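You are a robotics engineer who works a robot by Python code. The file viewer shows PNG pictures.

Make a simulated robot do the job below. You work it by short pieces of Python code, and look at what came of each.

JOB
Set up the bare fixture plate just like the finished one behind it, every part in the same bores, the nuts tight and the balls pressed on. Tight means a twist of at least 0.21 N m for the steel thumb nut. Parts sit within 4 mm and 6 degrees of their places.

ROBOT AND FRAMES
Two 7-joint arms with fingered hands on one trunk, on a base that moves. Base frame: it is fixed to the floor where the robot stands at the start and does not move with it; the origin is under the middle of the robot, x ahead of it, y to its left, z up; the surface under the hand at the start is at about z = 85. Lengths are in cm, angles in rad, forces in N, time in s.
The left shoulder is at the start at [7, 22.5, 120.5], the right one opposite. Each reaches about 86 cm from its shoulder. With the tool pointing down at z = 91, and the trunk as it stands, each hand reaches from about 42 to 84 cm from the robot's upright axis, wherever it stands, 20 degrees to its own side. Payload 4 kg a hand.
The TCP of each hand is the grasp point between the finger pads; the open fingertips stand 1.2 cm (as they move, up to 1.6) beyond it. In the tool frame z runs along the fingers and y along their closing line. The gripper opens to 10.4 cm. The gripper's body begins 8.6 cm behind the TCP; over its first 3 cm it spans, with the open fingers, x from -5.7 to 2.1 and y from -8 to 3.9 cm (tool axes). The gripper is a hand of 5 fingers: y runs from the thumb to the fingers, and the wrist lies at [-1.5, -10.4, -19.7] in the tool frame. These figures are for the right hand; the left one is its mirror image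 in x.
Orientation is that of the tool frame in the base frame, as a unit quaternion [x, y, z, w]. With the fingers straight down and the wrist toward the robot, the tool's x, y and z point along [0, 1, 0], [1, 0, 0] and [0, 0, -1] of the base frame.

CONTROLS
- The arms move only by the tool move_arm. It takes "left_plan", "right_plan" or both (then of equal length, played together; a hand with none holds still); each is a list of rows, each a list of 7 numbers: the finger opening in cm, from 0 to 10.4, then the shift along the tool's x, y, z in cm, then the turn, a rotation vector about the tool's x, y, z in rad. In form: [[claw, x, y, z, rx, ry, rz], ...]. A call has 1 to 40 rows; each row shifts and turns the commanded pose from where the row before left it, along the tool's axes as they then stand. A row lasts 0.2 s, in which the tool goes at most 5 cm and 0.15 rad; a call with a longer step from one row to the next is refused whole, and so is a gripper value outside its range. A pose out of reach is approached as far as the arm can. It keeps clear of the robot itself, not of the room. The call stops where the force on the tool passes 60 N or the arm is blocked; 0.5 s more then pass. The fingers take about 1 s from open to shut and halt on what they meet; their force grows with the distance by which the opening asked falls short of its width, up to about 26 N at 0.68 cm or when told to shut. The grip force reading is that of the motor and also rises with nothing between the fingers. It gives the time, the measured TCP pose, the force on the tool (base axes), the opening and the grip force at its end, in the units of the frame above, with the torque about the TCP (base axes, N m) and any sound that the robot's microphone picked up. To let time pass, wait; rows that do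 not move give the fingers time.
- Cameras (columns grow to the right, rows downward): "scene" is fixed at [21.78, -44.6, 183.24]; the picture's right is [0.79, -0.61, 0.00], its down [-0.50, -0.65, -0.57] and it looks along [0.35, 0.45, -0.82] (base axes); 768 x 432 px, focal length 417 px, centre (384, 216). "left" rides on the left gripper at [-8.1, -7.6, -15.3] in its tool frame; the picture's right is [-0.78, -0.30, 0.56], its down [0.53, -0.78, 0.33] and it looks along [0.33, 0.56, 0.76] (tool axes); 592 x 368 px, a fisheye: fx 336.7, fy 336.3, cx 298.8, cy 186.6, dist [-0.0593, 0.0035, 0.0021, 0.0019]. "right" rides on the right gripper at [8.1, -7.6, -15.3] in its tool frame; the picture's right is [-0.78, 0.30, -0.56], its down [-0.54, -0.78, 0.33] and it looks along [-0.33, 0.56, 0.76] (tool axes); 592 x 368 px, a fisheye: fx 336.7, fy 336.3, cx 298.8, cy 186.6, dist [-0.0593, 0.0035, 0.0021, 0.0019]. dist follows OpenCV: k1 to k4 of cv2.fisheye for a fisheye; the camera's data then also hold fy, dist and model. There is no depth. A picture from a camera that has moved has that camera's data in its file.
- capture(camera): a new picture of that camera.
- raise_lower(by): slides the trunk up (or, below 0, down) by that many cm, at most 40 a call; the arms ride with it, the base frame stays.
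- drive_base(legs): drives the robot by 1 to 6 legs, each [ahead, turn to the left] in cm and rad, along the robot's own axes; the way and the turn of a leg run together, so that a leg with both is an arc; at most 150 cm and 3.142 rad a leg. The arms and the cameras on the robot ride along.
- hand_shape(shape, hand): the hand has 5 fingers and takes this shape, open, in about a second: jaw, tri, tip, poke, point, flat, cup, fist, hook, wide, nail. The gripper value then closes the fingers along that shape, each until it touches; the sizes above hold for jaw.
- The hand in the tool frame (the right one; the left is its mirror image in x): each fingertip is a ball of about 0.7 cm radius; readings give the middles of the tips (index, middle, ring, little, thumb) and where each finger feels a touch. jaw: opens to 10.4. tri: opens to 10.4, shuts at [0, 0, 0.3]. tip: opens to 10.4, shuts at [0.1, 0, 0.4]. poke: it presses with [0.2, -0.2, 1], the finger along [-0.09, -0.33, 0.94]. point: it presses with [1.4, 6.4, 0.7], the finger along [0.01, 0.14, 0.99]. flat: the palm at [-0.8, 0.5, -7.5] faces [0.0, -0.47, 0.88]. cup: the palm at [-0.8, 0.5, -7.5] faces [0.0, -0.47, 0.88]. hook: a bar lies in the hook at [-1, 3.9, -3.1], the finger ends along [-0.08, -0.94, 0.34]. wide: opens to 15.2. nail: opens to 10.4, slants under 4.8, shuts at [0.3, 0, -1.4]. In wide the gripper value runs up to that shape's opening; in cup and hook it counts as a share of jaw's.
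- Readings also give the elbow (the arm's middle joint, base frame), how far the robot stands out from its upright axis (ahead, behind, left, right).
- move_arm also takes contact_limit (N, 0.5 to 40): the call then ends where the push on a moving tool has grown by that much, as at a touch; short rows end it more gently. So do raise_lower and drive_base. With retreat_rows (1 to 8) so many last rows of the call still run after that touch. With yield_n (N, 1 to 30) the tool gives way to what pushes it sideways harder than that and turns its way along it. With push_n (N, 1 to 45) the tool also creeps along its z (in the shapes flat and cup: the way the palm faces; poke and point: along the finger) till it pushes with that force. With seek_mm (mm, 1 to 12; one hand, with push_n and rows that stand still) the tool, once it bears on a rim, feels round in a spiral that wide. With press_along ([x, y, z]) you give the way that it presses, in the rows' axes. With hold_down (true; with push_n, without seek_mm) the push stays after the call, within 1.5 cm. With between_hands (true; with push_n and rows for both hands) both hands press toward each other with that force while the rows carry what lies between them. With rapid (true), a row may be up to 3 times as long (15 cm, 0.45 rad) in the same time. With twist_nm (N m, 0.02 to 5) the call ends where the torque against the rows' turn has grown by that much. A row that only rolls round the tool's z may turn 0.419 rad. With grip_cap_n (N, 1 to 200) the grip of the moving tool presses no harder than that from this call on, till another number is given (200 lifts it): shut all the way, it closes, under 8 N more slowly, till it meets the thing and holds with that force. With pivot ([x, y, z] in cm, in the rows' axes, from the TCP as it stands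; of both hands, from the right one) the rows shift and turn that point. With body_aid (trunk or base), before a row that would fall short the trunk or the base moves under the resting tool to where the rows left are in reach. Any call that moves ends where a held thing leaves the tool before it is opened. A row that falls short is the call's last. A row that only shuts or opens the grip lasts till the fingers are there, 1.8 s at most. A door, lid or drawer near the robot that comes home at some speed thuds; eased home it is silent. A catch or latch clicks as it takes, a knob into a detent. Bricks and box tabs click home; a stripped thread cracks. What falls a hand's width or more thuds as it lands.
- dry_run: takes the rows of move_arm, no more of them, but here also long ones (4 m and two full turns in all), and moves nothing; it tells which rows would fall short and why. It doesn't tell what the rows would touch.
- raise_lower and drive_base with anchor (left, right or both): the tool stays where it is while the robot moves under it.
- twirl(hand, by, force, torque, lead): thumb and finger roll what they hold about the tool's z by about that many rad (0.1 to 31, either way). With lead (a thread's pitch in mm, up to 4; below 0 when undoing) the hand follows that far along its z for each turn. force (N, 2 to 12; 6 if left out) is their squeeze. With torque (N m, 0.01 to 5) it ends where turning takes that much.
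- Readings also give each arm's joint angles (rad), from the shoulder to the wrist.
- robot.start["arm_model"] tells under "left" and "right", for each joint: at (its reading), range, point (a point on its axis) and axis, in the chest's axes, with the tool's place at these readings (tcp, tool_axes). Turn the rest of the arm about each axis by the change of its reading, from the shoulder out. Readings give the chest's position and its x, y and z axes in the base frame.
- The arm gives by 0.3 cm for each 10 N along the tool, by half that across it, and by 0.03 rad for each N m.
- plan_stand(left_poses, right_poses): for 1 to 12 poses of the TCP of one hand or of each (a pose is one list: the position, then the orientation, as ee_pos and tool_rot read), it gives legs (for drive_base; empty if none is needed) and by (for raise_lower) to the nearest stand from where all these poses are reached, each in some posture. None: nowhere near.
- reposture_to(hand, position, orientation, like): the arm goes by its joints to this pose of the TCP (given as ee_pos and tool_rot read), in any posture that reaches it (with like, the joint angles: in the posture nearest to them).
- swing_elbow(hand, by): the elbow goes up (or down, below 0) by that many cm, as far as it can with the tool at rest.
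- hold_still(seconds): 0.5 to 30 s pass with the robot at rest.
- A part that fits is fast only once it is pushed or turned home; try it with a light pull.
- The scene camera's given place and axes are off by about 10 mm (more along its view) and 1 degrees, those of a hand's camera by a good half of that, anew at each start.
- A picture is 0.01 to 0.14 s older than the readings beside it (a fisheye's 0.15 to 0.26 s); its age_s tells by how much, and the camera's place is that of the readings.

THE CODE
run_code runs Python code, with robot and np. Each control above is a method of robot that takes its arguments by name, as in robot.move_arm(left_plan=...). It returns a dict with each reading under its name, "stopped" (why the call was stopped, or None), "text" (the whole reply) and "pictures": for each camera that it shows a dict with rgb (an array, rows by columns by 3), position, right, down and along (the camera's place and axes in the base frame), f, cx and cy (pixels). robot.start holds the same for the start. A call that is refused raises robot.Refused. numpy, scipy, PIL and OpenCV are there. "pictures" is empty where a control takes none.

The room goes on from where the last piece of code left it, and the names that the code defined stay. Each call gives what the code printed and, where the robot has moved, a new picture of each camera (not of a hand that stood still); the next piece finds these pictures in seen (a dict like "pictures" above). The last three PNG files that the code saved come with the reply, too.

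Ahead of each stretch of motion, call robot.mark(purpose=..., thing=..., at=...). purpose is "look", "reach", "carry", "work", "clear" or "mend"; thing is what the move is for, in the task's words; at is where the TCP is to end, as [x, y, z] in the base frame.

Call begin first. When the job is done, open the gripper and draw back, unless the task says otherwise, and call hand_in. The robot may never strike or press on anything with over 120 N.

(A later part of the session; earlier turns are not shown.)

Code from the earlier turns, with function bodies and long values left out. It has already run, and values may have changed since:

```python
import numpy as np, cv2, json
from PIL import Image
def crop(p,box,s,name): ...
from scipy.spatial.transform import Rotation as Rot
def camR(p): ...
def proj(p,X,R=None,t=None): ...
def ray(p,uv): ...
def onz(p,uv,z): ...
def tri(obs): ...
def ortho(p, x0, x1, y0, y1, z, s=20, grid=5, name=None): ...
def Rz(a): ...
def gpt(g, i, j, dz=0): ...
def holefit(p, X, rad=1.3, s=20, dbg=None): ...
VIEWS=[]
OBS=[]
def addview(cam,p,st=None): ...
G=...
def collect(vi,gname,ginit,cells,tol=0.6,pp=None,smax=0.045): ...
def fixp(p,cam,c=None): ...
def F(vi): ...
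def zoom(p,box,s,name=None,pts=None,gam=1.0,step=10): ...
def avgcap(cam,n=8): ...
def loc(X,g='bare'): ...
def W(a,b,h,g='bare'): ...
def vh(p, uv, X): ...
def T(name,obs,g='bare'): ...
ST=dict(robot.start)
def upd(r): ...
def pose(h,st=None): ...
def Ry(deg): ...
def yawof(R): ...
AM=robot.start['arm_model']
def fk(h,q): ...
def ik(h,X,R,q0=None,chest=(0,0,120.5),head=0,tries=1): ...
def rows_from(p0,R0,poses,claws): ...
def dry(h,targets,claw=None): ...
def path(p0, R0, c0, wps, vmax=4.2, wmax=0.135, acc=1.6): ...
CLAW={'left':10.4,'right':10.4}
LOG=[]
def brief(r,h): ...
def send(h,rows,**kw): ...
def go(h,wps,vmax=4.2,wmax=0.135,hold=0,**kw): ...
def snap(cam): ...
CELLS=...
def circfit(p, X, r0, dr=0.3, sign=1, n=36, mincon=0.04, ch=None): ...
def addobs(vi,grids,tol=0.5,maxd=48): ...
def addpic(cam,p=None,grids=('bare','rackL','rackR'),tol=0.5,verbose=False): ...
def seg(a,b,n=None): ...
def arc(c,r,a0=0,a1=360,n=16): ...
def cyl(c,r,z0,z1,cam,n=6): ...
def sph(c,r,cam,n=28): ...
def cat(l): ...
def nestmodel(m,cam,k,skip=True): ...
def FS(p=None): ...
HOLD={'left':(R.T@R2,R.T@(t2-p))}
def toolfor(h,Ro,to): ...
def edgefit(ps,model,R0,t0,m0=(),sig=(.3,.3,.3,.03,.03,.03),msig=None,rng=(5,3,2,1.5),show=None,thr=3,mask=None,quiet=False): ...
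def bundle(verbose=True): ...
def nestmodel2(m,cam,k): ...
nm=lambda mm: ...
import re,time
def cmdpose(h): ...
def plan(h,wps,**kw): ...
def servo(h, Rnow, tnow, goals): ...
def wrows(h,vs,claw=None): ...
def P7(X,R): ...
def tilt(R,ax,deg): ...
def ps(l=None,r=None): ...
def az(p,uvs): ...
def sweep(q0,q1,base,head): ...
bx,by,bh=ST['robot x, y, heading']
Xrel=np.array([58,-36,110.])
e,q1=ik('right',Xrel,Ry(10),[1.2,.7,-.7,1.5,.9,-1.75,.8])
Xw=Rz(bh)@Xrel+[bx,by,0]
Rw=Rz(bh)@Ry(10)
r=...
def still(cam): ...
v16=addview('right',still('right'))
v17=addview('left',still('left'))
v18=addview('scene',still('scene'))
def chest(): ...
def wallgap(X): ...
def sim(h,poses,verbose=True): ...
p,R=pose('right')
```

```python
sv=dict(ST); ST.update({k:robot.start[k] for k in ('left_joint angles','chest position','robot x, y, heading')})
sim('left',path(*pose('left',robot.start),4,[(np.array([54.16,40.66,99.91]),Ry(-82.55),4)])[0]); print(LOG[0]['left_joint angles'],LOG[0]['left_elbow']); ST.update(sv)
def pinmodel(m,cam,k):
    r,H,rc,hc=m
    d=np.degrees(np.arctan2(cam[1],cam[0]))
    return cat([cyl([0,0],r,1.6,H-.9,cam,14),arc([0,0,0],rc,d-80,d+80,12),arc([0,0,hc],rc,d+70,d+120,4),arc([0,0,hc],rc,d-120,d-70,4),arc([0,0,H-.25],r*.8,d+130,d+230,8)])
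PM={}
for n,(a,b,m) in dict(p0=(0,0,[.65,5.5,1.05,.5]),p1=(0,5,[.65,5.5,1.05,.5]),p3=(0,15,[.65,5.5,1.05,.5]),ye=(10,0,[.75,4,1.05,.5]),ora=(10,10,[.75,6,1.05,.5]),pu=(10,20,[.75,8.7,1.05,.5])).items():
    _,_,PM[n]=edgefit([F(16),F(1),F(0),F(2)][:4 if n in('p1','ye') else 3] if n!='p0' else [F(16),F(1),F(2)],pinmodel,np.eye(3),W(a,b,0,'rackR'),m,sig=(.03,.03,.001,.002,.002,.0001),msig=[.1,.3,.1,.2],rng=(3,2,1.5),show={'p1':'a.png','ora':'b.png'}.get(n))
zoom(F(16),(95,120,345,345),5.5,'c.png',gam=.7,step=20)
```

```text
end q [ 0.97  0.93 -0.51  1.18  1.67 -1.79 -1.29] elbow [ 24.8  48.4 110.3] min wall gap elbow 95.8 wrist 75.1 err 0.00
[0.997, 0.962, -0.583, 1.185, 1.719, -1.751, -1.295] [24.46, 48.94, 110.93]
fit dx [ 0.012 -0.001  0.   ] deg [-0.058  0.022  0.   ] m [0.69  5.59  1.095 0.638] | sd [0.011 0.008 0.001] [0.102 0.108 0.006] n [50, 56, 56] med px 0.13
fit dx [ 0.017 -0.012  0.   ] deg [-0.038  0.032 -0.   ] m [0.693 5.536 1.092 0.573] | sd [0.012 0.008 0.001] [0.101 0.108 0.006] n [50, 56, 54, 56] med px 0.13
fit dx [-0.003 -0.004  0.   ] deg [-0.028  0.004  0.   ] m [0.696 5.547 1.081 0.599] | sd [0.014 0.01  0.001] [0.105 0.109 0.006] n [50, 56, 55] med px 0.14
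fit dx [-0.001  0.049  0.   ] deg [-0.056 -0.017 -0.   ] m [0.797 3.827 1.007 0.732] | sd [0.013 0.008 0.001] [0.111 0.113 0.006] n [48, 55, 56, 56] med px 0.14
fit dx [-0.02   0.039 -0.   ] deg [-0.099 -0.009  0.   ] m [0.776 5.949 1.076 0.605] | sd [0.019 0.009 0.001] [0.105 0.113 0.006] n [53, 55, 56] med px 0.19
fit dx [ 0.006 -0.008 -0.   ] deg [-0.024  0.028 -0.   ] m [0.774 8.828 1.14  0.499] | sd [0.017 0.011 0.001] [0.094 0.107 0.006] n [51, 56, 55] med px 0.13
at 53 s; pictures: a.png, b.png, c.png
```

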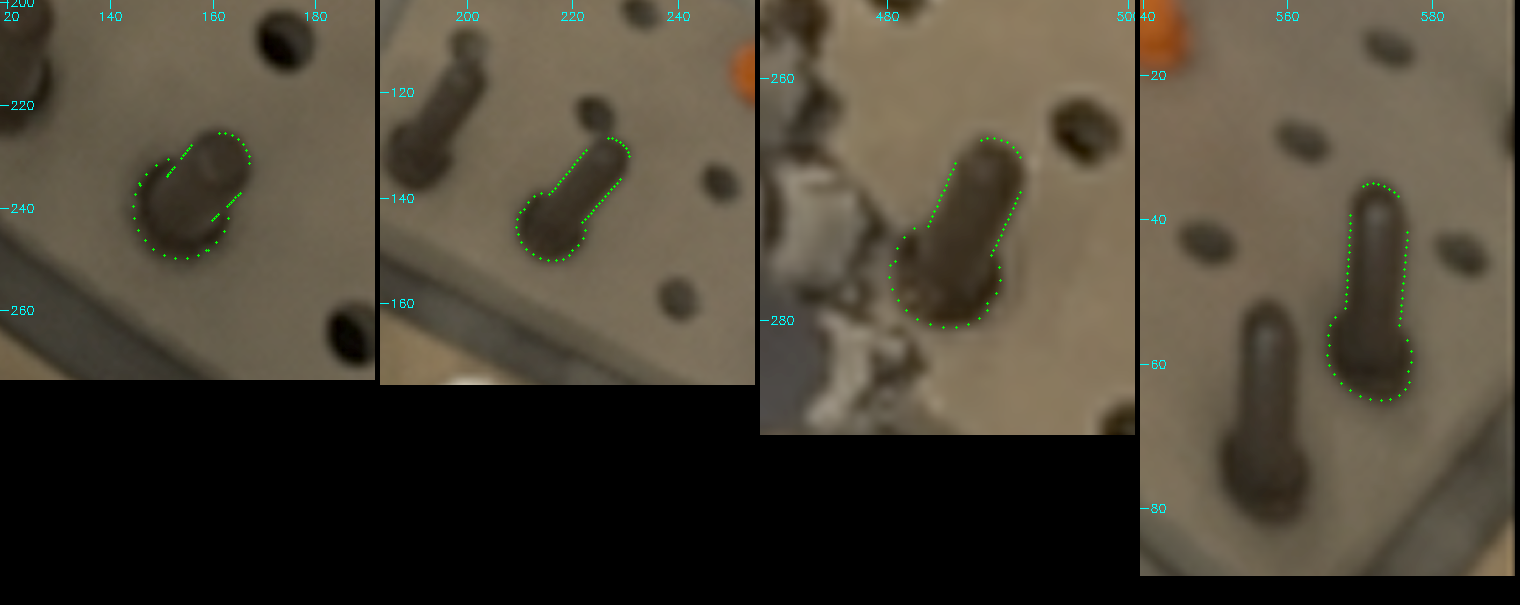

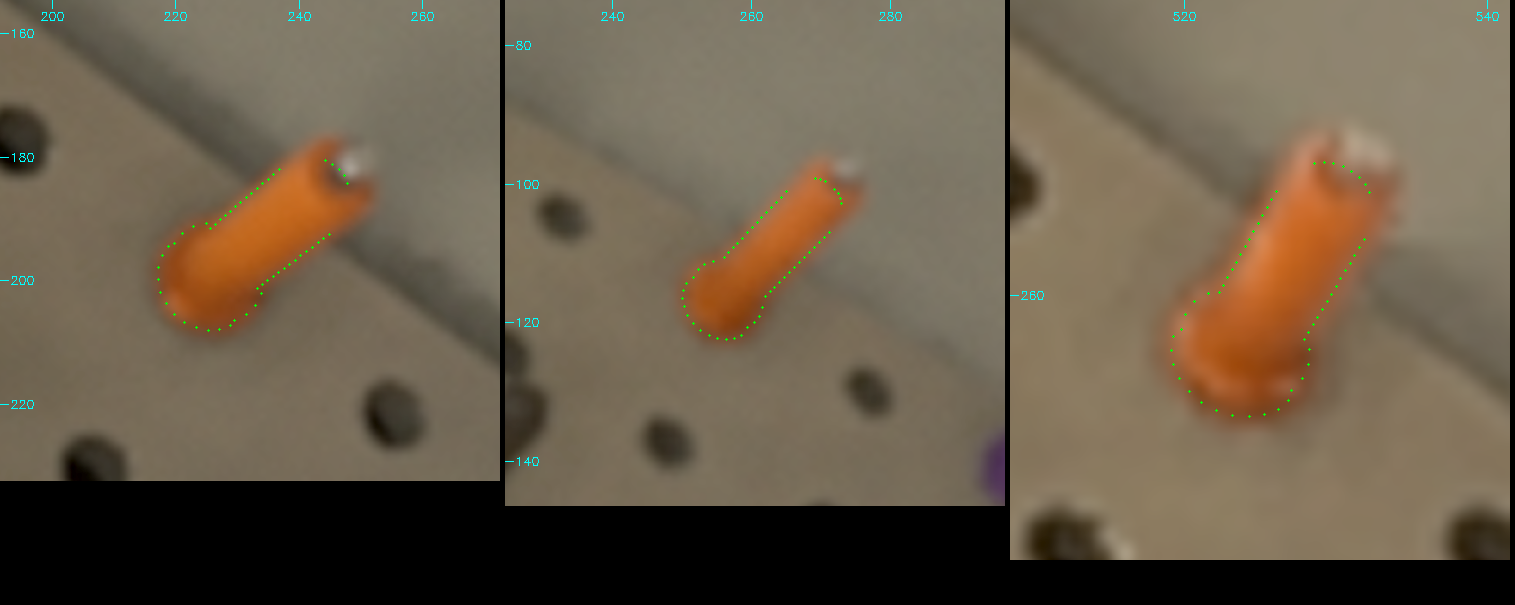

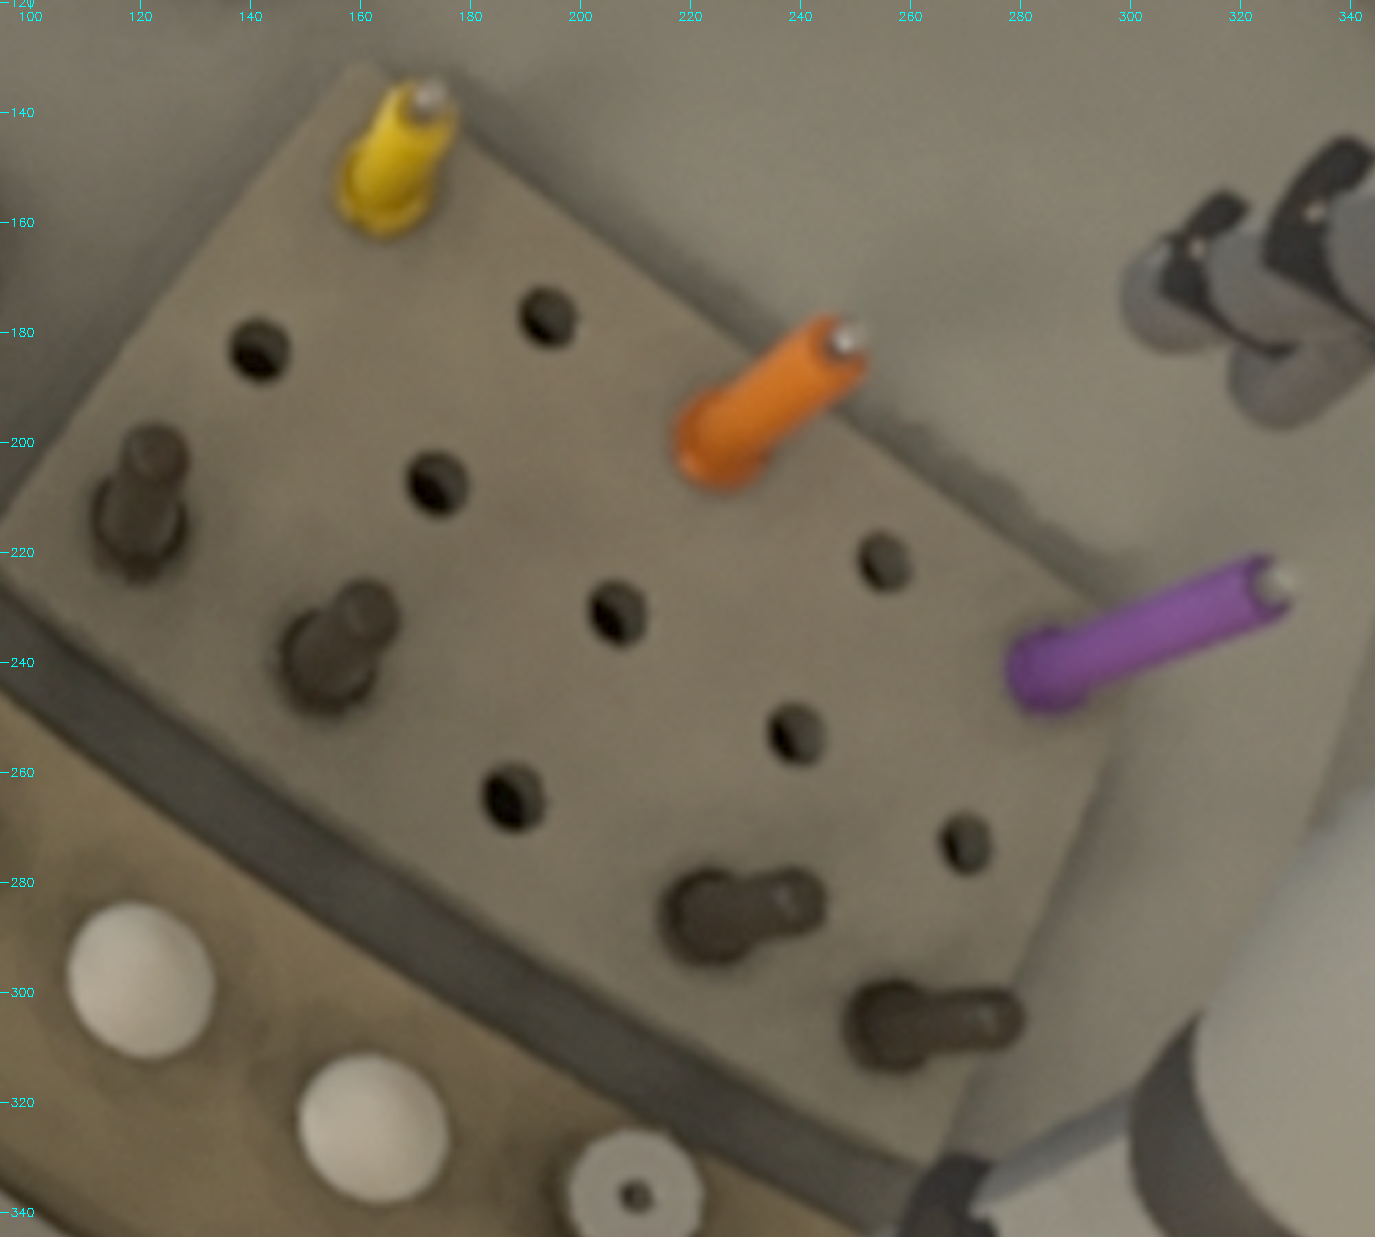

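```python
def check(h,wps):
    p,R=cmdpose(h); ps,cs=path(p,R,CLAW[h],wps); o=sim(h,ps)
    t=robot.dry_run(**{h+'_plan':rows_from(p,R,ps,cs)[:40]})['text'].split('\n')[0]; print(len(ps),'rows:',t)
    return t.startswith('every') and (h=='left' or min(wallgap(x[1]) for x in o)>10.5)
X=W(0,20,4.5,'rackR'); robot.mark(purpose='reach',thing='black pin',at=X.tolist())
wp=[(X+[0,0,6],Ry(-5),3.6,3),(X,Ry(-5),3.6,0,2)]
if check('right',wp):
    r=go('right',wp); print(ST['right_elbow'],ST['right_fingertips'])
    v=addpic('right',still('right'),grids=('rackR','bare'))
    p,R=pose('right'); print('pin in tool',R.T@(W(0,20,4.15,'rackR')-p))
    zoom(F(v),(180,130,420,368),4,'a.png',gam=.7,step=20,pts=p+np.array(ST['right_fingertips'])@R.T)
```

```text
end q [ 0.7   1.03 -0.58  1.49  0.92 -1.11  0.37] elbow [ 32.4 -43.  107.6] min wall gap elbow 12.6 wrist 15.1 err 0.00
9 rows: every row is in reach
right t55.1 pos [ 73.3  -36.62  91.61] loc [19.62 64.49  4.4 ] yaw -4.94 tilt [0.01 0.16] F [-0.2, -0.5, 1.1] M [0.0, 0.02, 0.0] open 3.52 gf 0.1  right joints allow a turn about the tool's z of: [2.269, -1.571]
[32.59, -43.11, 107.19] [[0.83, 2.53, 0.39], [-0.88, 2.46, 0.44], [-2.38, -0.67, -5.5], [-3.63, -0.78, -6.19], [0.02, -2.63, 0.22]]
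view 19 {'rackR': 8, 'bare': 0}
d [-0.03  -0.024 -0.019 -0.    -0.001  0.001]
pin in tool [-0.058 -0.183  0.23 ]
at 55 s; pictures: scene, right, a.png
```

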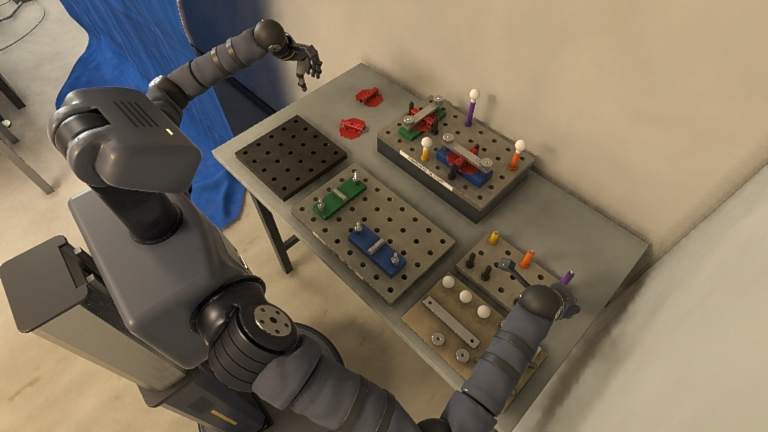

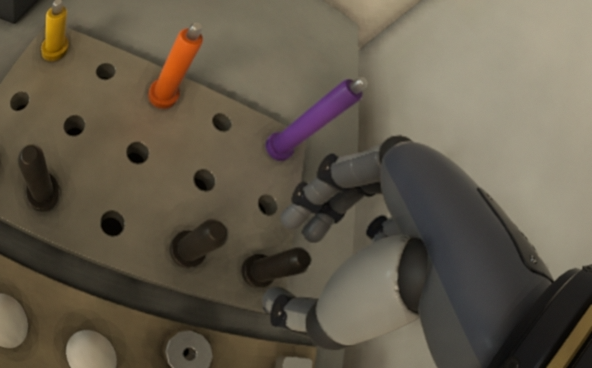

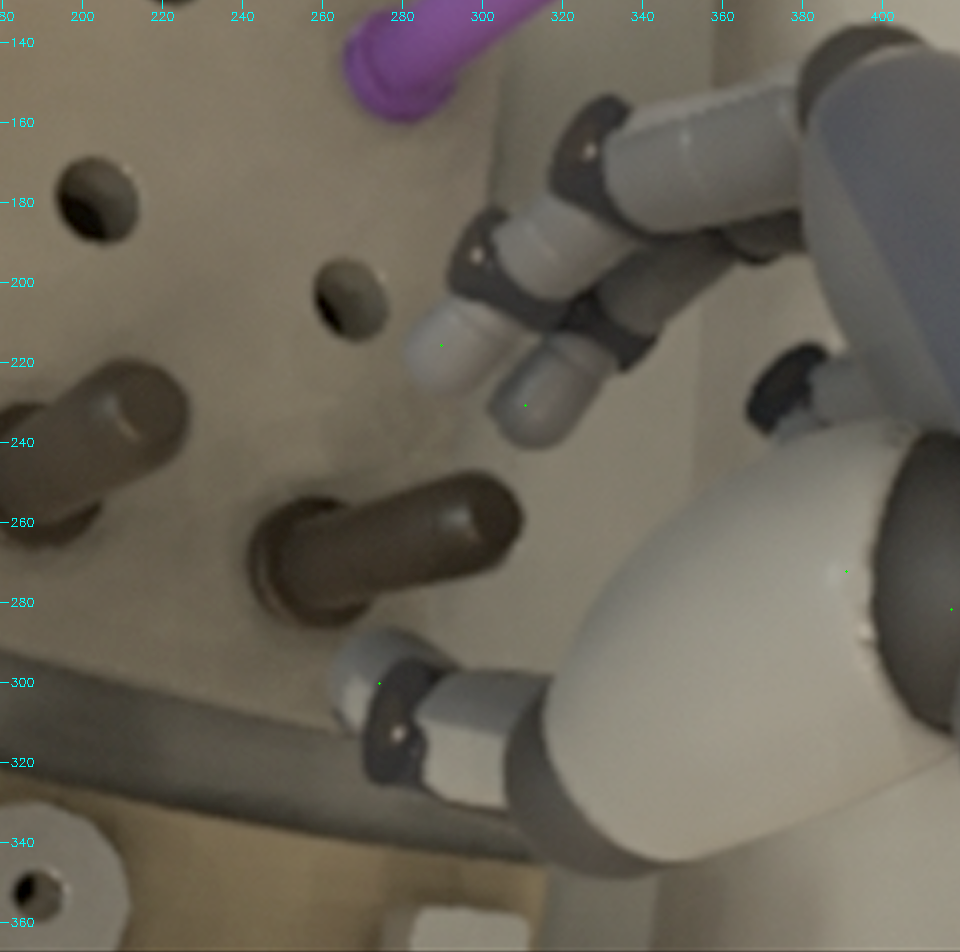

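```python
r=send('right',[[0,0,0,0,0,0,0]],grip_cap_n=18); print(ST['right_fingertips'])
pg,Rg=pose('right'); pc,Rc=cmdpose('right'); picg=still('right')
robot.mark(purpose='carry',thing='black pin',at=W(10,0,4.5).tolist())
r=go('right',[(pc+[0,0,2],Rc,0,0,0.8),(pc+[0,0,4],Rc,0,0,1.5)]); print(ST['right_fingertips'])
pic=still('right')
Image.fromarray(np.hstack([zoom(picg,(200,170,360,340),4.5,gam=.7,step=20),zoom(pic,(200,170,360,340),4.5,gam=.7,step=20)])).save('a.png')
```

```text
right t56.6 pos [ 73.31 -36.65  91.56] loc [19.69 64.52  4.35] yaw -4.94 tilt [0.01 0.16] F [0.1, -0.7, 0.2] M [0.02, -0.01, 0.02] open 0.94 gf 10.2  right_touch: [[0.47, 0.49, 0.3], -, -, -, [0.02, -0.79, 0.34]] | right joints allow a turn about the tool's z of: [2.269, -1.571]
[[0.87, 0.89, 0.45], [-0.75, 1.04, 0.43], [-2.38, -0.67, -5.5], [-3.63, -0.78, -6.19], [0.07, -1.48, 0.26]]
right t58.0 pos [ 73.34 -36.48  95.67] loc [19.75 64.36  8.46] yaw -4.94 tilt [0.01 0.16] F [0.5, 0.5, -0.6] M [0.0, -0.02, 0.0] open 0.63 gf 18.2  right_touch: [[0.65, 0.79, 0.42], [-0.6, 0.62, 0.4], -, -, [0.04, -0.53, 0.28]] | right joints allow a turn about the tool's z of: [2.443, -1.571]
[[0.93, 1.17, 0.41], [-0.94, 0.78, 0.3], [-2.53, -0.57, -6.52], [-3.7, -0.59, -7.09], [0.16, -0.96, 0.17]]
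at 58 s; pictures: scene, right, a.png
```

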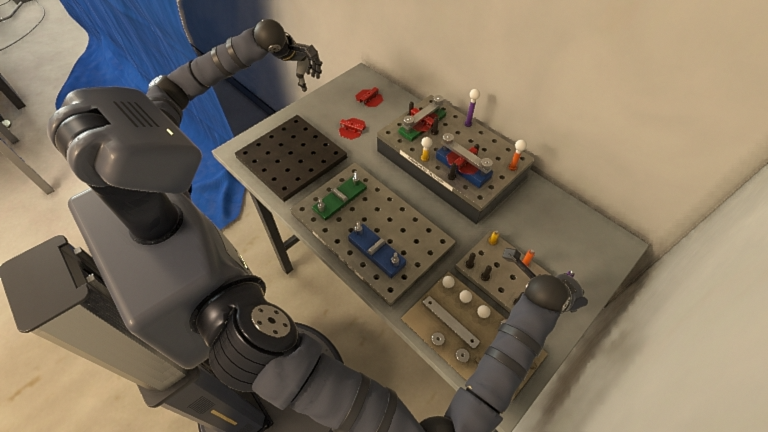

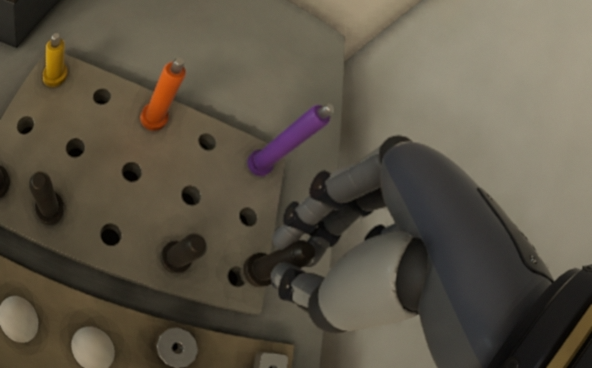

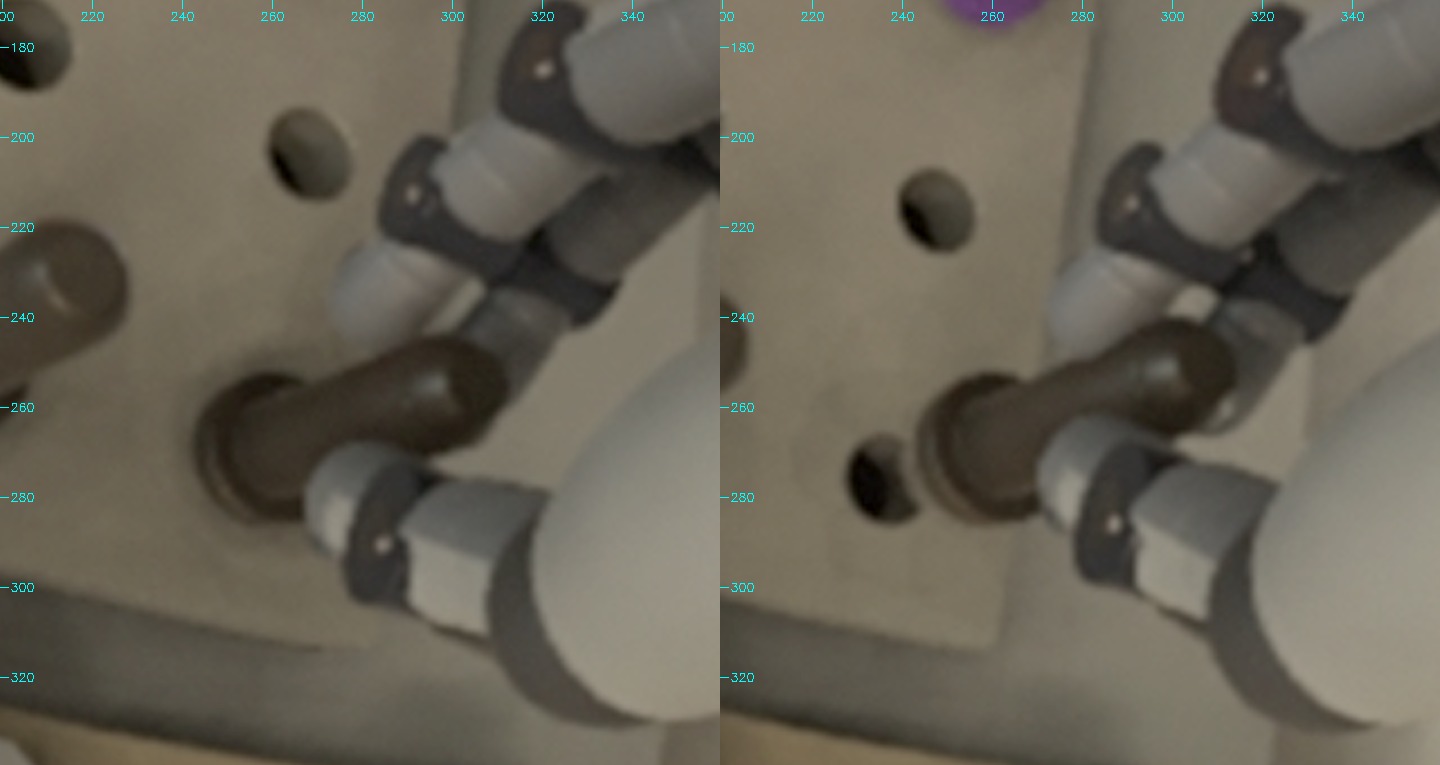

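```python
def pinm(r,H,rc=1.1,hc=.6,dome=.55,zs=None):
    def f(m,cam,k):
        d=np.degrees(np.arctan2(cam[1],cam[0]))
        E=[cyl([0,0],r,1.9,H-.8,cam,16),arc([0,0,0],rc,d-85,d+85,18),arc([0,0,hc],rc,d-125,d+125,22)]
        if dome: E.append(arc([0,0,H-.2],dome,d+115,d+245,12))
        else: E.append(arc([0,0,H],r,d+100,d+260,12))
        return cat(E)
    return f
def thumbmask(h,p):
    pt,R=pose(h); tips=np.array(ST[h+'_fingertips']); th=tips[4]; sx=1 if h=='right' else -1
    C=[(th,.8),(th+[0,-.6,-1.2],.95),(th+[0,-1.1,-2.4],.95)]
    cs=[(proj(p,pt+R@c)[0],r*p['f']/np.linalg.norm(pt+R@c-p['position'])+1) for c,r in C]
    return lambda k,uv:np.all([np.linalg.norm(uv-c,axis=1)>r for c,r in cs],0) if k==0 else np.ones(len(uv),bool)
PIN=pinm(.7,5.55)
v=addpic('right',picg,grids=('rackR',)); 
R1,t1,_=edgefit([F(v)],PIN,np.eye(3),W(0,20,0,'rackR'),sig=(.1,.1,.01,.03,.03,1e-4),rng=(3,2,1.5),show='b.png')
v=addpic('right',pic,grids=('rackR',)); p,R=pose('right')
HOLD['right']=(Rg.T@R1,Rg.T@(t1-pg))
def inhand(h,model,v,extra=(),sig=(.3,.3,.04,.08,.08,1e-4),rng=(6,4,3,2,1.5),show='a.png'):
    p,R=pose(h); q=F(v)
    R2,t2,_=edgefit([q,*extra],model,R@HOLD[h][0],p+R@HOLD[h][1],sig=sig,rng=rng,show=show,mask=thumbmask(h,q),thr=2)
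    HOLD[h]=(R.T@R2,R.T@(t2-p)); print('  held at',loc(t2),'lean deg',np.degrees(Rz(G['bare'][3]).T@R2[:,2])[:2]*[1,-1],'in tool',HOLD[h][1]); return R2,t2
R2,t2=inhand('right',PIN,v)
def upright(h,yaw,to):
    # tool pose that sets the held round thing upright with its origin at 'to'
    Rh,th=HOLD[h]; R=Ry(yaw); a=R@Rh[:,2]; ax=np.cross(a,[0,0,1.]); R=Rot.from_rotvec(ax/np.linalg.norm(ax)*np.arcsin(np.linalg.norm(ax))).as_matrix()@R
    return to-R@th,R
pT,RT=upright('right',50,W(10,0,2.3)); pc,Rc=cmdpose('right')
wp=[(np.r_[pc[:2],87.2+13.5],Rc,0,4),(np.r_[pT[:2],87.2+13.5],RT,0,4),(pT,RT,0,0,2)]
check('right',wp)
```

```text
view 20 {'rackR': 8}
d [-0.077 -0.01   0.026 -0.    -0.001  0.   ]
fit dx [0.049 0.001 0.002] deg [0.208 2.077 0.   ] m [] | sd [0.01 0.01 0.01] [0.2   0.2   0.006] n [75] med px 0.29
view 21 {'rackR': 8}
d [-0.277  0.057  0.423 -0.002 -0.001 -0.002]
fit dx [-0.217  0.04  -0.025] deg [-1.287  1.634  0.   ] m [] | sd [0.015 0.017 0.039] [0.221 0.213 0.006] n [66] med px 0.25
  held at [19.383 64.282  4.126] lean deg [ 3.815 -0.6  ] in tool [-0.018 -0.397  4.336]
end q [ 0.96 -0.01 -1.19  1.7   0.58 -1.36  0.6 ] elbow [ 45.9 -13.  102.2] min wall gap elbow 12.7 wrist 15.1 err 0.00
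22 rows: every row is in reach
at 58 s; pictures: scene, b.png, a.png
```

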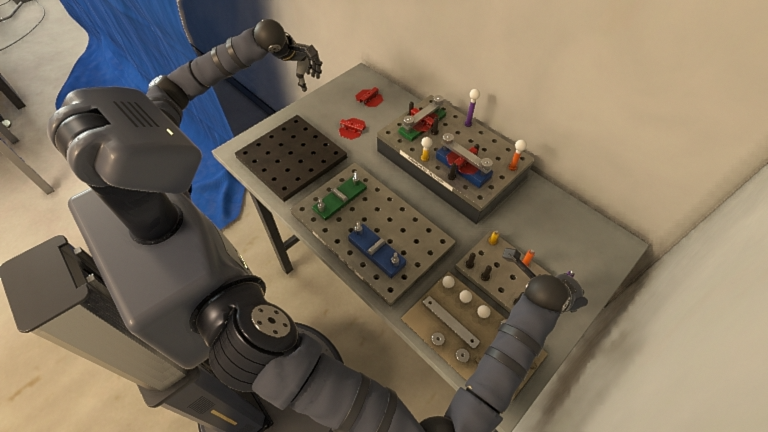

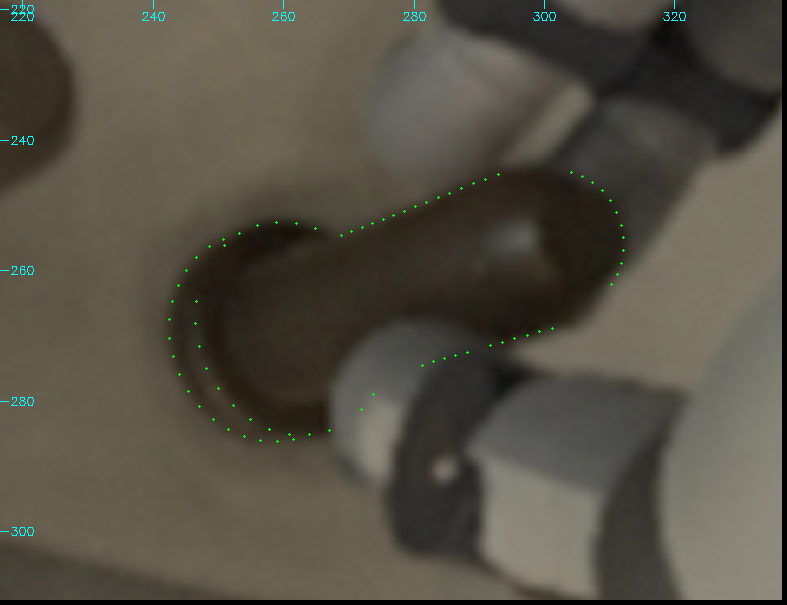

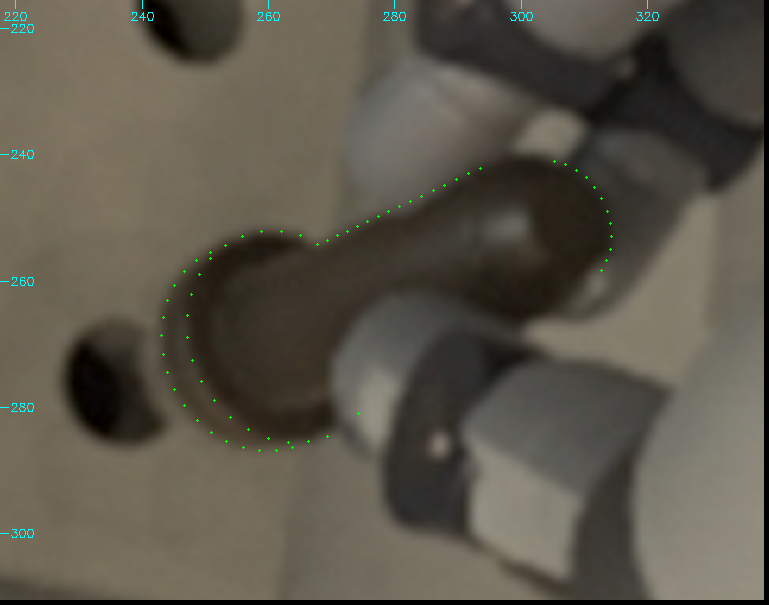

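```python
def drop(*vs): OBS[:]=[o for o in OBS if o[0] not in vs]
drop(21,5); bundle(False)
def inhand(h,model,pic,sig=(.3,.3,.04,.08,.08,1e-4),rng=(6,4,3,2,1.5),show='a.png',thr=2):
    p,R=pose(h); q=fixp(pic,h)
    R2,t2,_=edgefit([q],model,R@HOLD[h][0],p+R@HOLD[h][1],sig=sig,rng=rng,show=show,mask=thumbmask(h,q),thr=thr)
    HOLD[h]=(R.T@R2,R.T@(t2-p)); print('  in tool',HOLD[h][1],'axis deg',np.degrees(HOLD[h][0][:2,2])); return R2,t2
def heldworld(h,v):
    # pose of the held thing, with the hand placed by the bores seen in view v
    p,R=pose(h); q0=fixp(VIEWS[v]['p'],h); q1=F(v); Q=camR(q1)@camR(q0).T
    R2=Q@R@HOLD[h][0]; t2=q1['position']+Q@(p+R@HOLD[h][1]-q0['position'])
    print('  held at',loc(t2),'lean deg',np.degrees(Rz(G['bare'][3]).T@R2[:,2])[:2]*[1,-1],' shift by view',t2-p-R@HOLD[h][1]); return R2,t2
HOLD['right']=(Rg.T@R1,Rg.T@(t1-pg)); print(HOLD['right'][1])
inhand('right',PIN,pic)
pT,RT=upright('right',50,W(10,0,2.3)); pc,Rc=cmdpose('right')
wp=[(np.r_[pc[:2],87.2+13.5],Rc,0,4),(np.r_[pT[:2],87.2+13.5],RT,0,4),(pT,RT,0,0,2)]
r=go('right',wp,hold=1)
pic=snap('right'); v=addpic('right',pic); inhand('right',PIN,pic,show='b.png'); R2,t2=heldworld('right',v)
```

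```text
[-0.039 -0.177  4.319]
fit dx [-0.116 -0.19   0.001] deg [ 0.463  2.971 -0.   ] m [] | sd [0.015 0.017 0.038] [0.232 0.222 0.006] n [66] med px 0.25
  in tool [-0.239 -0.276  4.314] axis deg [-0.071  5.073]
right t62.9 pos [55.31 26.25 93.84] loc [ 9.87 -0.17  6.63] yaw 49.97 tilt [3.26 3.93] F [-1.5, 0.2, -1.3] M [0.0, -0.02, 0.0] open 0.71 gf 18.2  right_touch: [[0.65, 0.69, 0.27], [-0.52, 0.61, 0.41], -, -, [0.18, -0.56, 0.23]] | right joints allow a turn about the tool's z of: [0.873, -1.92]
view 22 {'bare': 3, 'rackL': 19, 'rackR': 0}
d [-0.15  -0.089  0.061  0.    -0.001 -0.001]
fit dx [0.041 0.444 0.02 ] deg [4.287 1.62  0.   ] m [] | sd [0.016 0.016 0.037] [0.257 0.242 0.006] n [64] med px 0.25
  in tool [ 0.208 -0.271  4.294] axis deg [-4.199  7.029]
  held at [ 9.735 -0.601  2.242] lean deg [4.32  1.765]  shift by view [-0.074  0.145 -0.098]
at 63 s; pictures: scene, right, a.png, b.png
```

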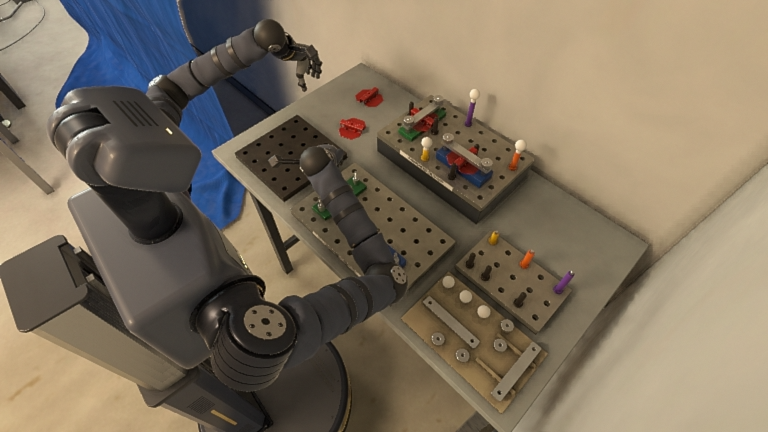

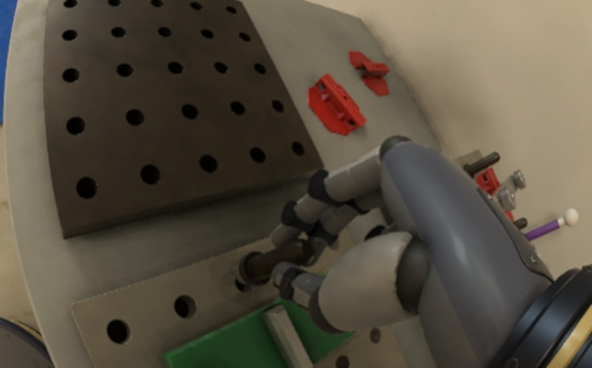

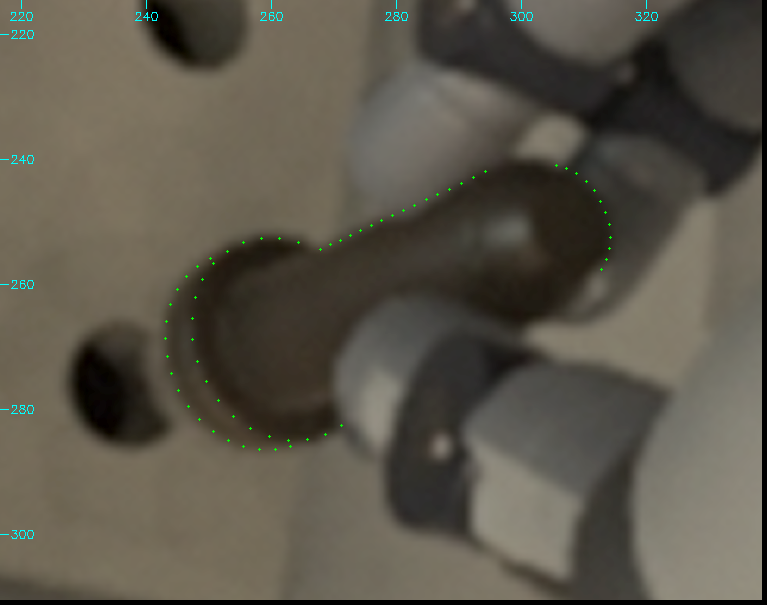

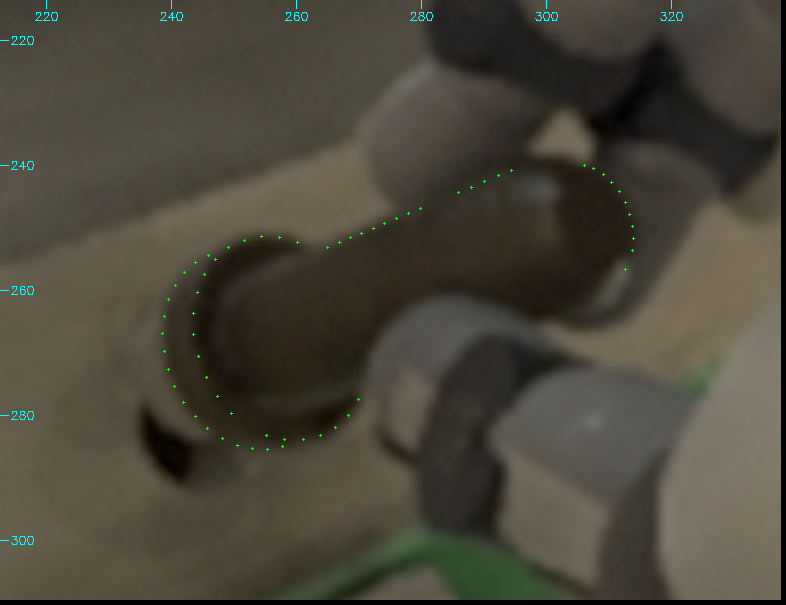

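```python
def upR(R2):
    a=R2[:,2]; ax=np.cross(a,[0,0,1.]); n=np.linalg.norm(ax); return Rot.from_rotvec(ax/max(n,1e-9)*np.arcsin(n)).as_matrix()@R2
Ru=upR(R2)
r=go('right',servo('right',R2,t2,[(Ru,W(10,0,2.15),0,0.5),(Ru,W(10,0,-0.25),0,0.4)]),contact_limit=7)
p,R=pose('right'); print(loc(p+R@HOLD['right'][1]))
```

```text
right t65.7 pos [55.23 25.83 91.49] loc [9.71 0.19 4.29] yaw 50.42 tilt [7.87 2.61] F [1.4, 0.4, 1.8] M [0.01, -0.03, 0.04] open 0.78 gf 18.0  right_touch: [[0.59, 0.79, 0.41], [-0.46, 0.54, 0.58], -, -, [0.03, -0.52, 0.33]] | right joints allow a turn about the tool's z of: [0.873, -2.094]
[ 9.989  0.102 -0.006]
at 66 s; pictures: scene, right
```

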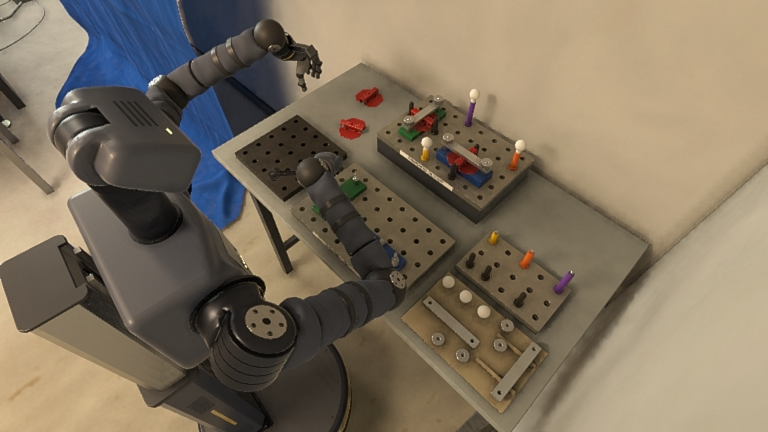

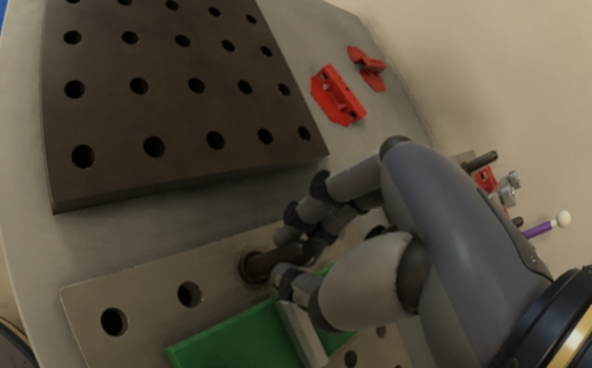

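```python
def press(h,thing,d=0.45,lim=9,n=3):
    robot.mark(purpose='work',thing=thing,at=pose(h)[0].tolist())
    return send(h,wrows(h,[[0,0,-d/n]]*n),contact_limit=lim)
def release(h,thing,claw,up=8):
    robot.mark(purpose='clear',thing=thing,at=(pose(h)[0]+[0,0,up]).tolist())
    return send(h,[[claw,0,0,0,0,0,0]])
def fetch(h,thing,X,Rg,claw,zc,over=None,cap=18,sp=2):
    robot.mark(purpose='reach',thing=thing,at=X.tolist())
    pc,Rc=cmdpose(h); wp=[(np.r_[pc[:2],zc],Rc,claw,4),(np.r_[X[:2],over or zc],Rg,claw,4),(X,Rg,claw,0,sp)]
    if not check(h,wp): raise Exception('not in reach')
    r=go(h,wp)
    if r['stopped']: raise Exception('stopped')
    return r
press('right','black pin'); release('right','black pin',3.2)
X=W(0,15,4.45,'rackR'); fetch('right','black pin',X+Rz(np.radians(5))@[-0.15,0,0],Ry(5),3.4,87.2+11.5,87.2+10.5)
p,R=pose('right'); print('pin in tool',R.T@(W(0,15,4.1,'rackR')-p))
```

```text
right t66.8 pos [55.24 25.91 91.64] loc [9.74 0.11 4.44] yaw 50.54 tilt [8.03 3.05] F [0.8, 1.2, 7.7] M [0.05, 0.01, -0.08] open 0.71 gf 17.7  right_touch: [[0.64, 0.73, 0.29], [-0.62, 0.64, 0.26], -, -, [-0.01, -0.46, 0.28]] | right joints allow a turn about the tool's z of: [0.873, -2.094]
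right t69.3 pos [55.25 25.95 91.68] loc [9.75 0.07 4.48] yaw 50.53 tilt [7.88 2.98] F [-0.6, 0.0, 0.4] M [0.0, 0.0, 0.02] open 3.48 gf 0.0  right joints allow a turn about the tool's z of: [0.873, -2.094]
end q [ 0.72  1.03 -0.65  1.58  0.99 -1.09  0.3 ] elbow [ 32.7 -43.1 107.8] min wall gap elbow 12.8 wrist 18.2 err 0.00
21 rows: every row is in reach
  cmd-meas [-0.04 -0.23 -0.74]
right t74.0 pos [ 72.52 -31.77  91.91] loc [19.38 59.55  4.71] yaw 5.19 tilt [-0.01  0.16] F [0.9, -0.1, 1.0] M [-0.03, 0.01, 0.02] open 3.56 gf 0.0  right joints allow a turn about the tool's z of: [2.793, -1.745]
pin in tool [0.041 0.118 0.588]
at 74 s; pictures: scene, right
```

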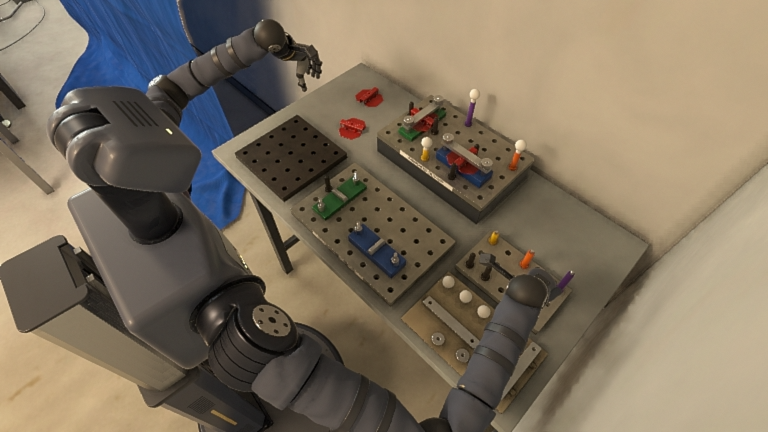

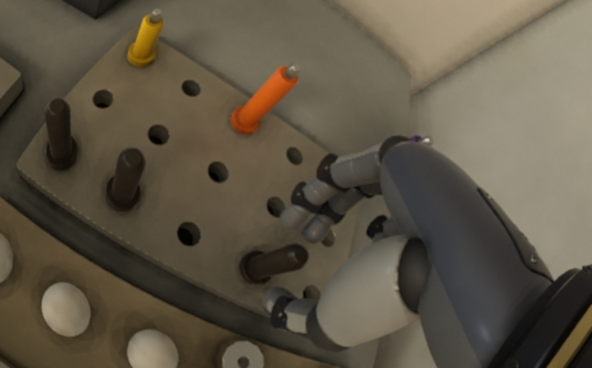

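```python
def grab(h,origin,pre=None,cap=18,wmin=0.3):
    rows=([pre] if pre else [])+[[0,0,0,0,0,0,0]]
    r=send(h,rows,grip_cap_n=cap); p,R=pose(h)
    if r['stopped'] or ST[h+'_opening']<wmin: raise Exception('grip failed')
    HOLD[h]=(R.T,R.T@(origin-p)); print('  origin in tool',HOLD[h][1])
def carry_round(h,thing,to,yaw,zc,model,hov=2.3,lift=2.0,expect=None,sig=(.35,.35,.04,.1,.1,1e-4)):
    robot.mark(purpose='carry',thing=thing,at=(to+[0,0,HOLD[h][1][2]]).tolist())
    if expect is not None:
        Q=Rot.from_rotvec(np.radians([expect[1],-expect[0],0])).as_matrix(); HOLD[h]=(Q@HOLD[h][0],Q@HOLD[h][1])
    pT,RT=upright(h,yaw,to+[0,0,hov]); pc,Rc=cmdpose(h)
    wp=[(pc+[0,0,lift],Rc,0,0,0.9),(np.r_[pc[:2],zc],Rc,0,4),(np.r_[pT[:2],zc],RT,0,4),(pT,RT,0,0,2)]
    if not check(h,wp): raise Exception('not in reach')
    r=go(h,wp,hold=1)
    if r['stopped']: raise Exception('stopped')
    pic=snap(h); v=addpic(h,pic); inhand(h,model,pic,sig=sig,rng=(8,6,4,3,2,1.5)); return heldworld(h,v)
grab('right',W(0,15,0,'rackR'),pre=[2.8,0,0,0.4,0,0,0])
R2,t2=carry_round('right','black pin',W(10,10,0),40,87.2+14.5,PIN,expect=(-1,4))
```

```text
right t75.7 pos [ 72.55 -31.8   91.37] loc [19.4  59.58  4.17] yaw 5.19 tilt [-0.01  0.16] F [0.0, 0.2, -0.7] M [0.01, 0.0, 0.04] open 0.46 gf 13.0  right_touch: [[0.61, 0.58, 0.47], [-0.52, 0.38, 0.37], -, -, [0.14, -0.67, 0.33]] | right joints allow a turn about the tool's z of: [2.793, -1.745]
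  origin in tool [0.063 0.09  4.148]
end q [ 0.94  0.25 -1.18  1.97  0.53 -1.46  0.75] elbow [ 45.5 -21.4 101.7] min wall gap elbow 12.6 wrist 18.2 err 0.00
22 rows: every row is in reach
right t80.7 pos [56.58 16.03 93.61] loc [ 9.78 10.08  6.41] yaw 39.82 tilt [3.48 2.04] F [-0.2, 0.4, -0.8] M [-0.02, -0.02, -0.01] open 0.00 gf 17.6  right_touch: [[1.07, 0.99, 0.4], [-0.31, 0.2, 0.15], -, -, [-0.09, -0.17, 0.27]] | right joints allow a turn about the tool's z of: [0.873, -3.665]
view 23 {'bare': 11, 'rackL': 11, 'rackR': 0}
d [-0.     0.04   0.009 -0.001  0.001  0.001]
fit dx [ 0.486 -0.235  0.007] deg [  0.666 -10.138   0.   ] m [] | sd [0.02  0.018 0.039] [0.378 0.23  0.006] n [50] med px 0.48
  in tool [-0.142  0.262  4.172] axis deg [-0.578 -6.138]
  held at [10.361 10.016  2.252] lean deg [-8.588  5.299]  shift by view [ 0.004 -0.054 -0.016]
at 81 s; pictures: scene, right, a.png
```

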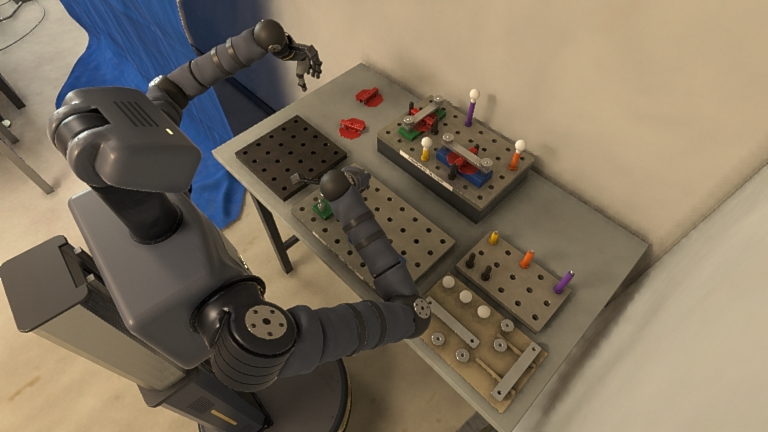

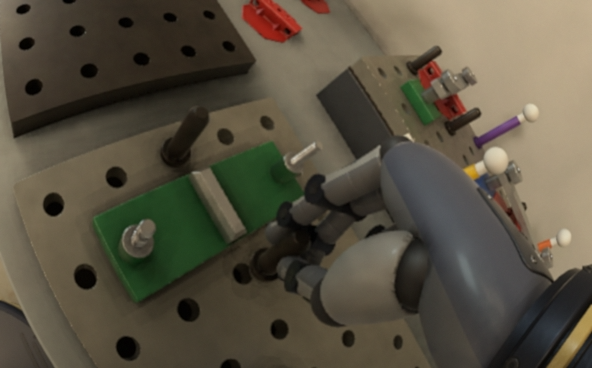

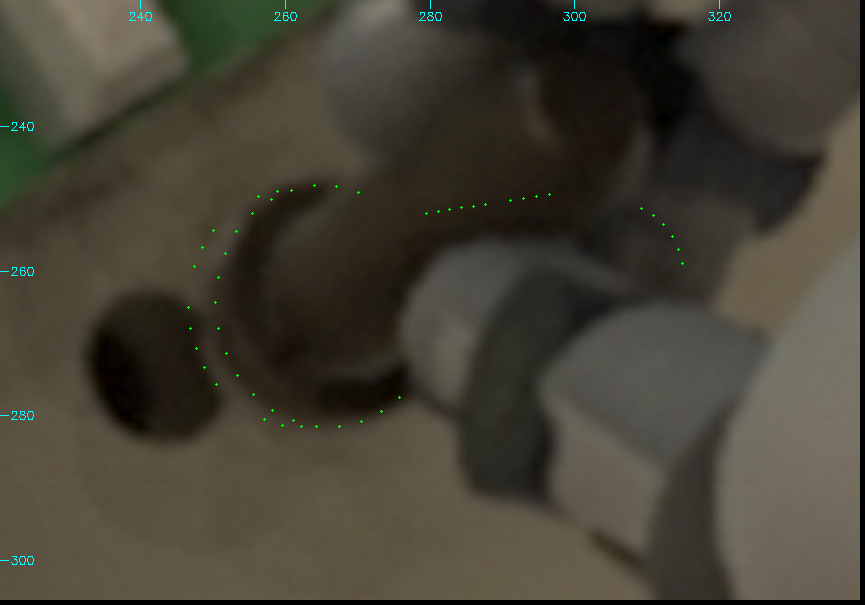

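```python
def seed(h,pic,uv0,z0,uv1,z1):
    # start pose of a round thing from the picture places of two points on its axis (heights z0<z1 in the thing)
    p,R=pose(h); q=fixp(pic,h); c=R.T@(q['position']-p); d0=R.T@ray(q,uv0)[0]; d1=R.T@ray(q,uv1)[0]
    zt=HOLD[h][1][2]-z0; A=c+d0*(zt-c[2])/d0[2]
    b=(c-A)@d1; s=-b-np.sqrt(max(b*b-((c-A)@(c-A)-(z1-z0)**2),0)); B=c+d1*s; ax=(B-A)/np.linalg.norm(B-A)
    Rh=HOLD[h][0]; w=np.cross(Rh[:,2],ax); Q=Rot.from_rotvec(w/np.linalg.norm(w)*np.arcsin(np.linalg.norm(w))).as_matrix()
    HOLD[h]=(Q@Rh,A-ax*z0); print('seed',HOLD[h][1],np.degrees(ax[:2]))
pic=VIEWS[23]['p']; print(ST['right_fingertips'])
seed('right',pic,(269,263.5),0.6,(302,236),5.5)
inhand('right',PIN,pic,sig=(.3,.3,.1,.1,.1,1e-4),rng=(3,2,1.5),thr=1); R2,t2=heldworld('right',23)
zoom(pic,(220,200,350,300),9,'b.png',gam=.5)
```

```text
[[1.23, 1.16, 0.65], [-0.85, -0.06, 0.07], [-2.64, -0.41, -6.61], [-3.74, -0.58, -6.93], [-0.12, -0.5, 0.11]]
seed [-0.434  0.341  4.16 ] [10.694  4.686]
fit dx [-0.021  0.042  0.014] deg [ 0.343  0.868 -0.   ] m [] | sd [0.034 0.014 0.08 ] [0.236 0.416 0.006] n [63] med px 0.38
  in tool [-0.388  0.325  4.153] axis deg [10.264  5.514]
  held at [10.544 10.191  2.279] lean deg [ -4.498 -10.106]  shift by view [ 0.004 -0.055 -0.016]
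at 81 s; pictures: a.png, b.png
```

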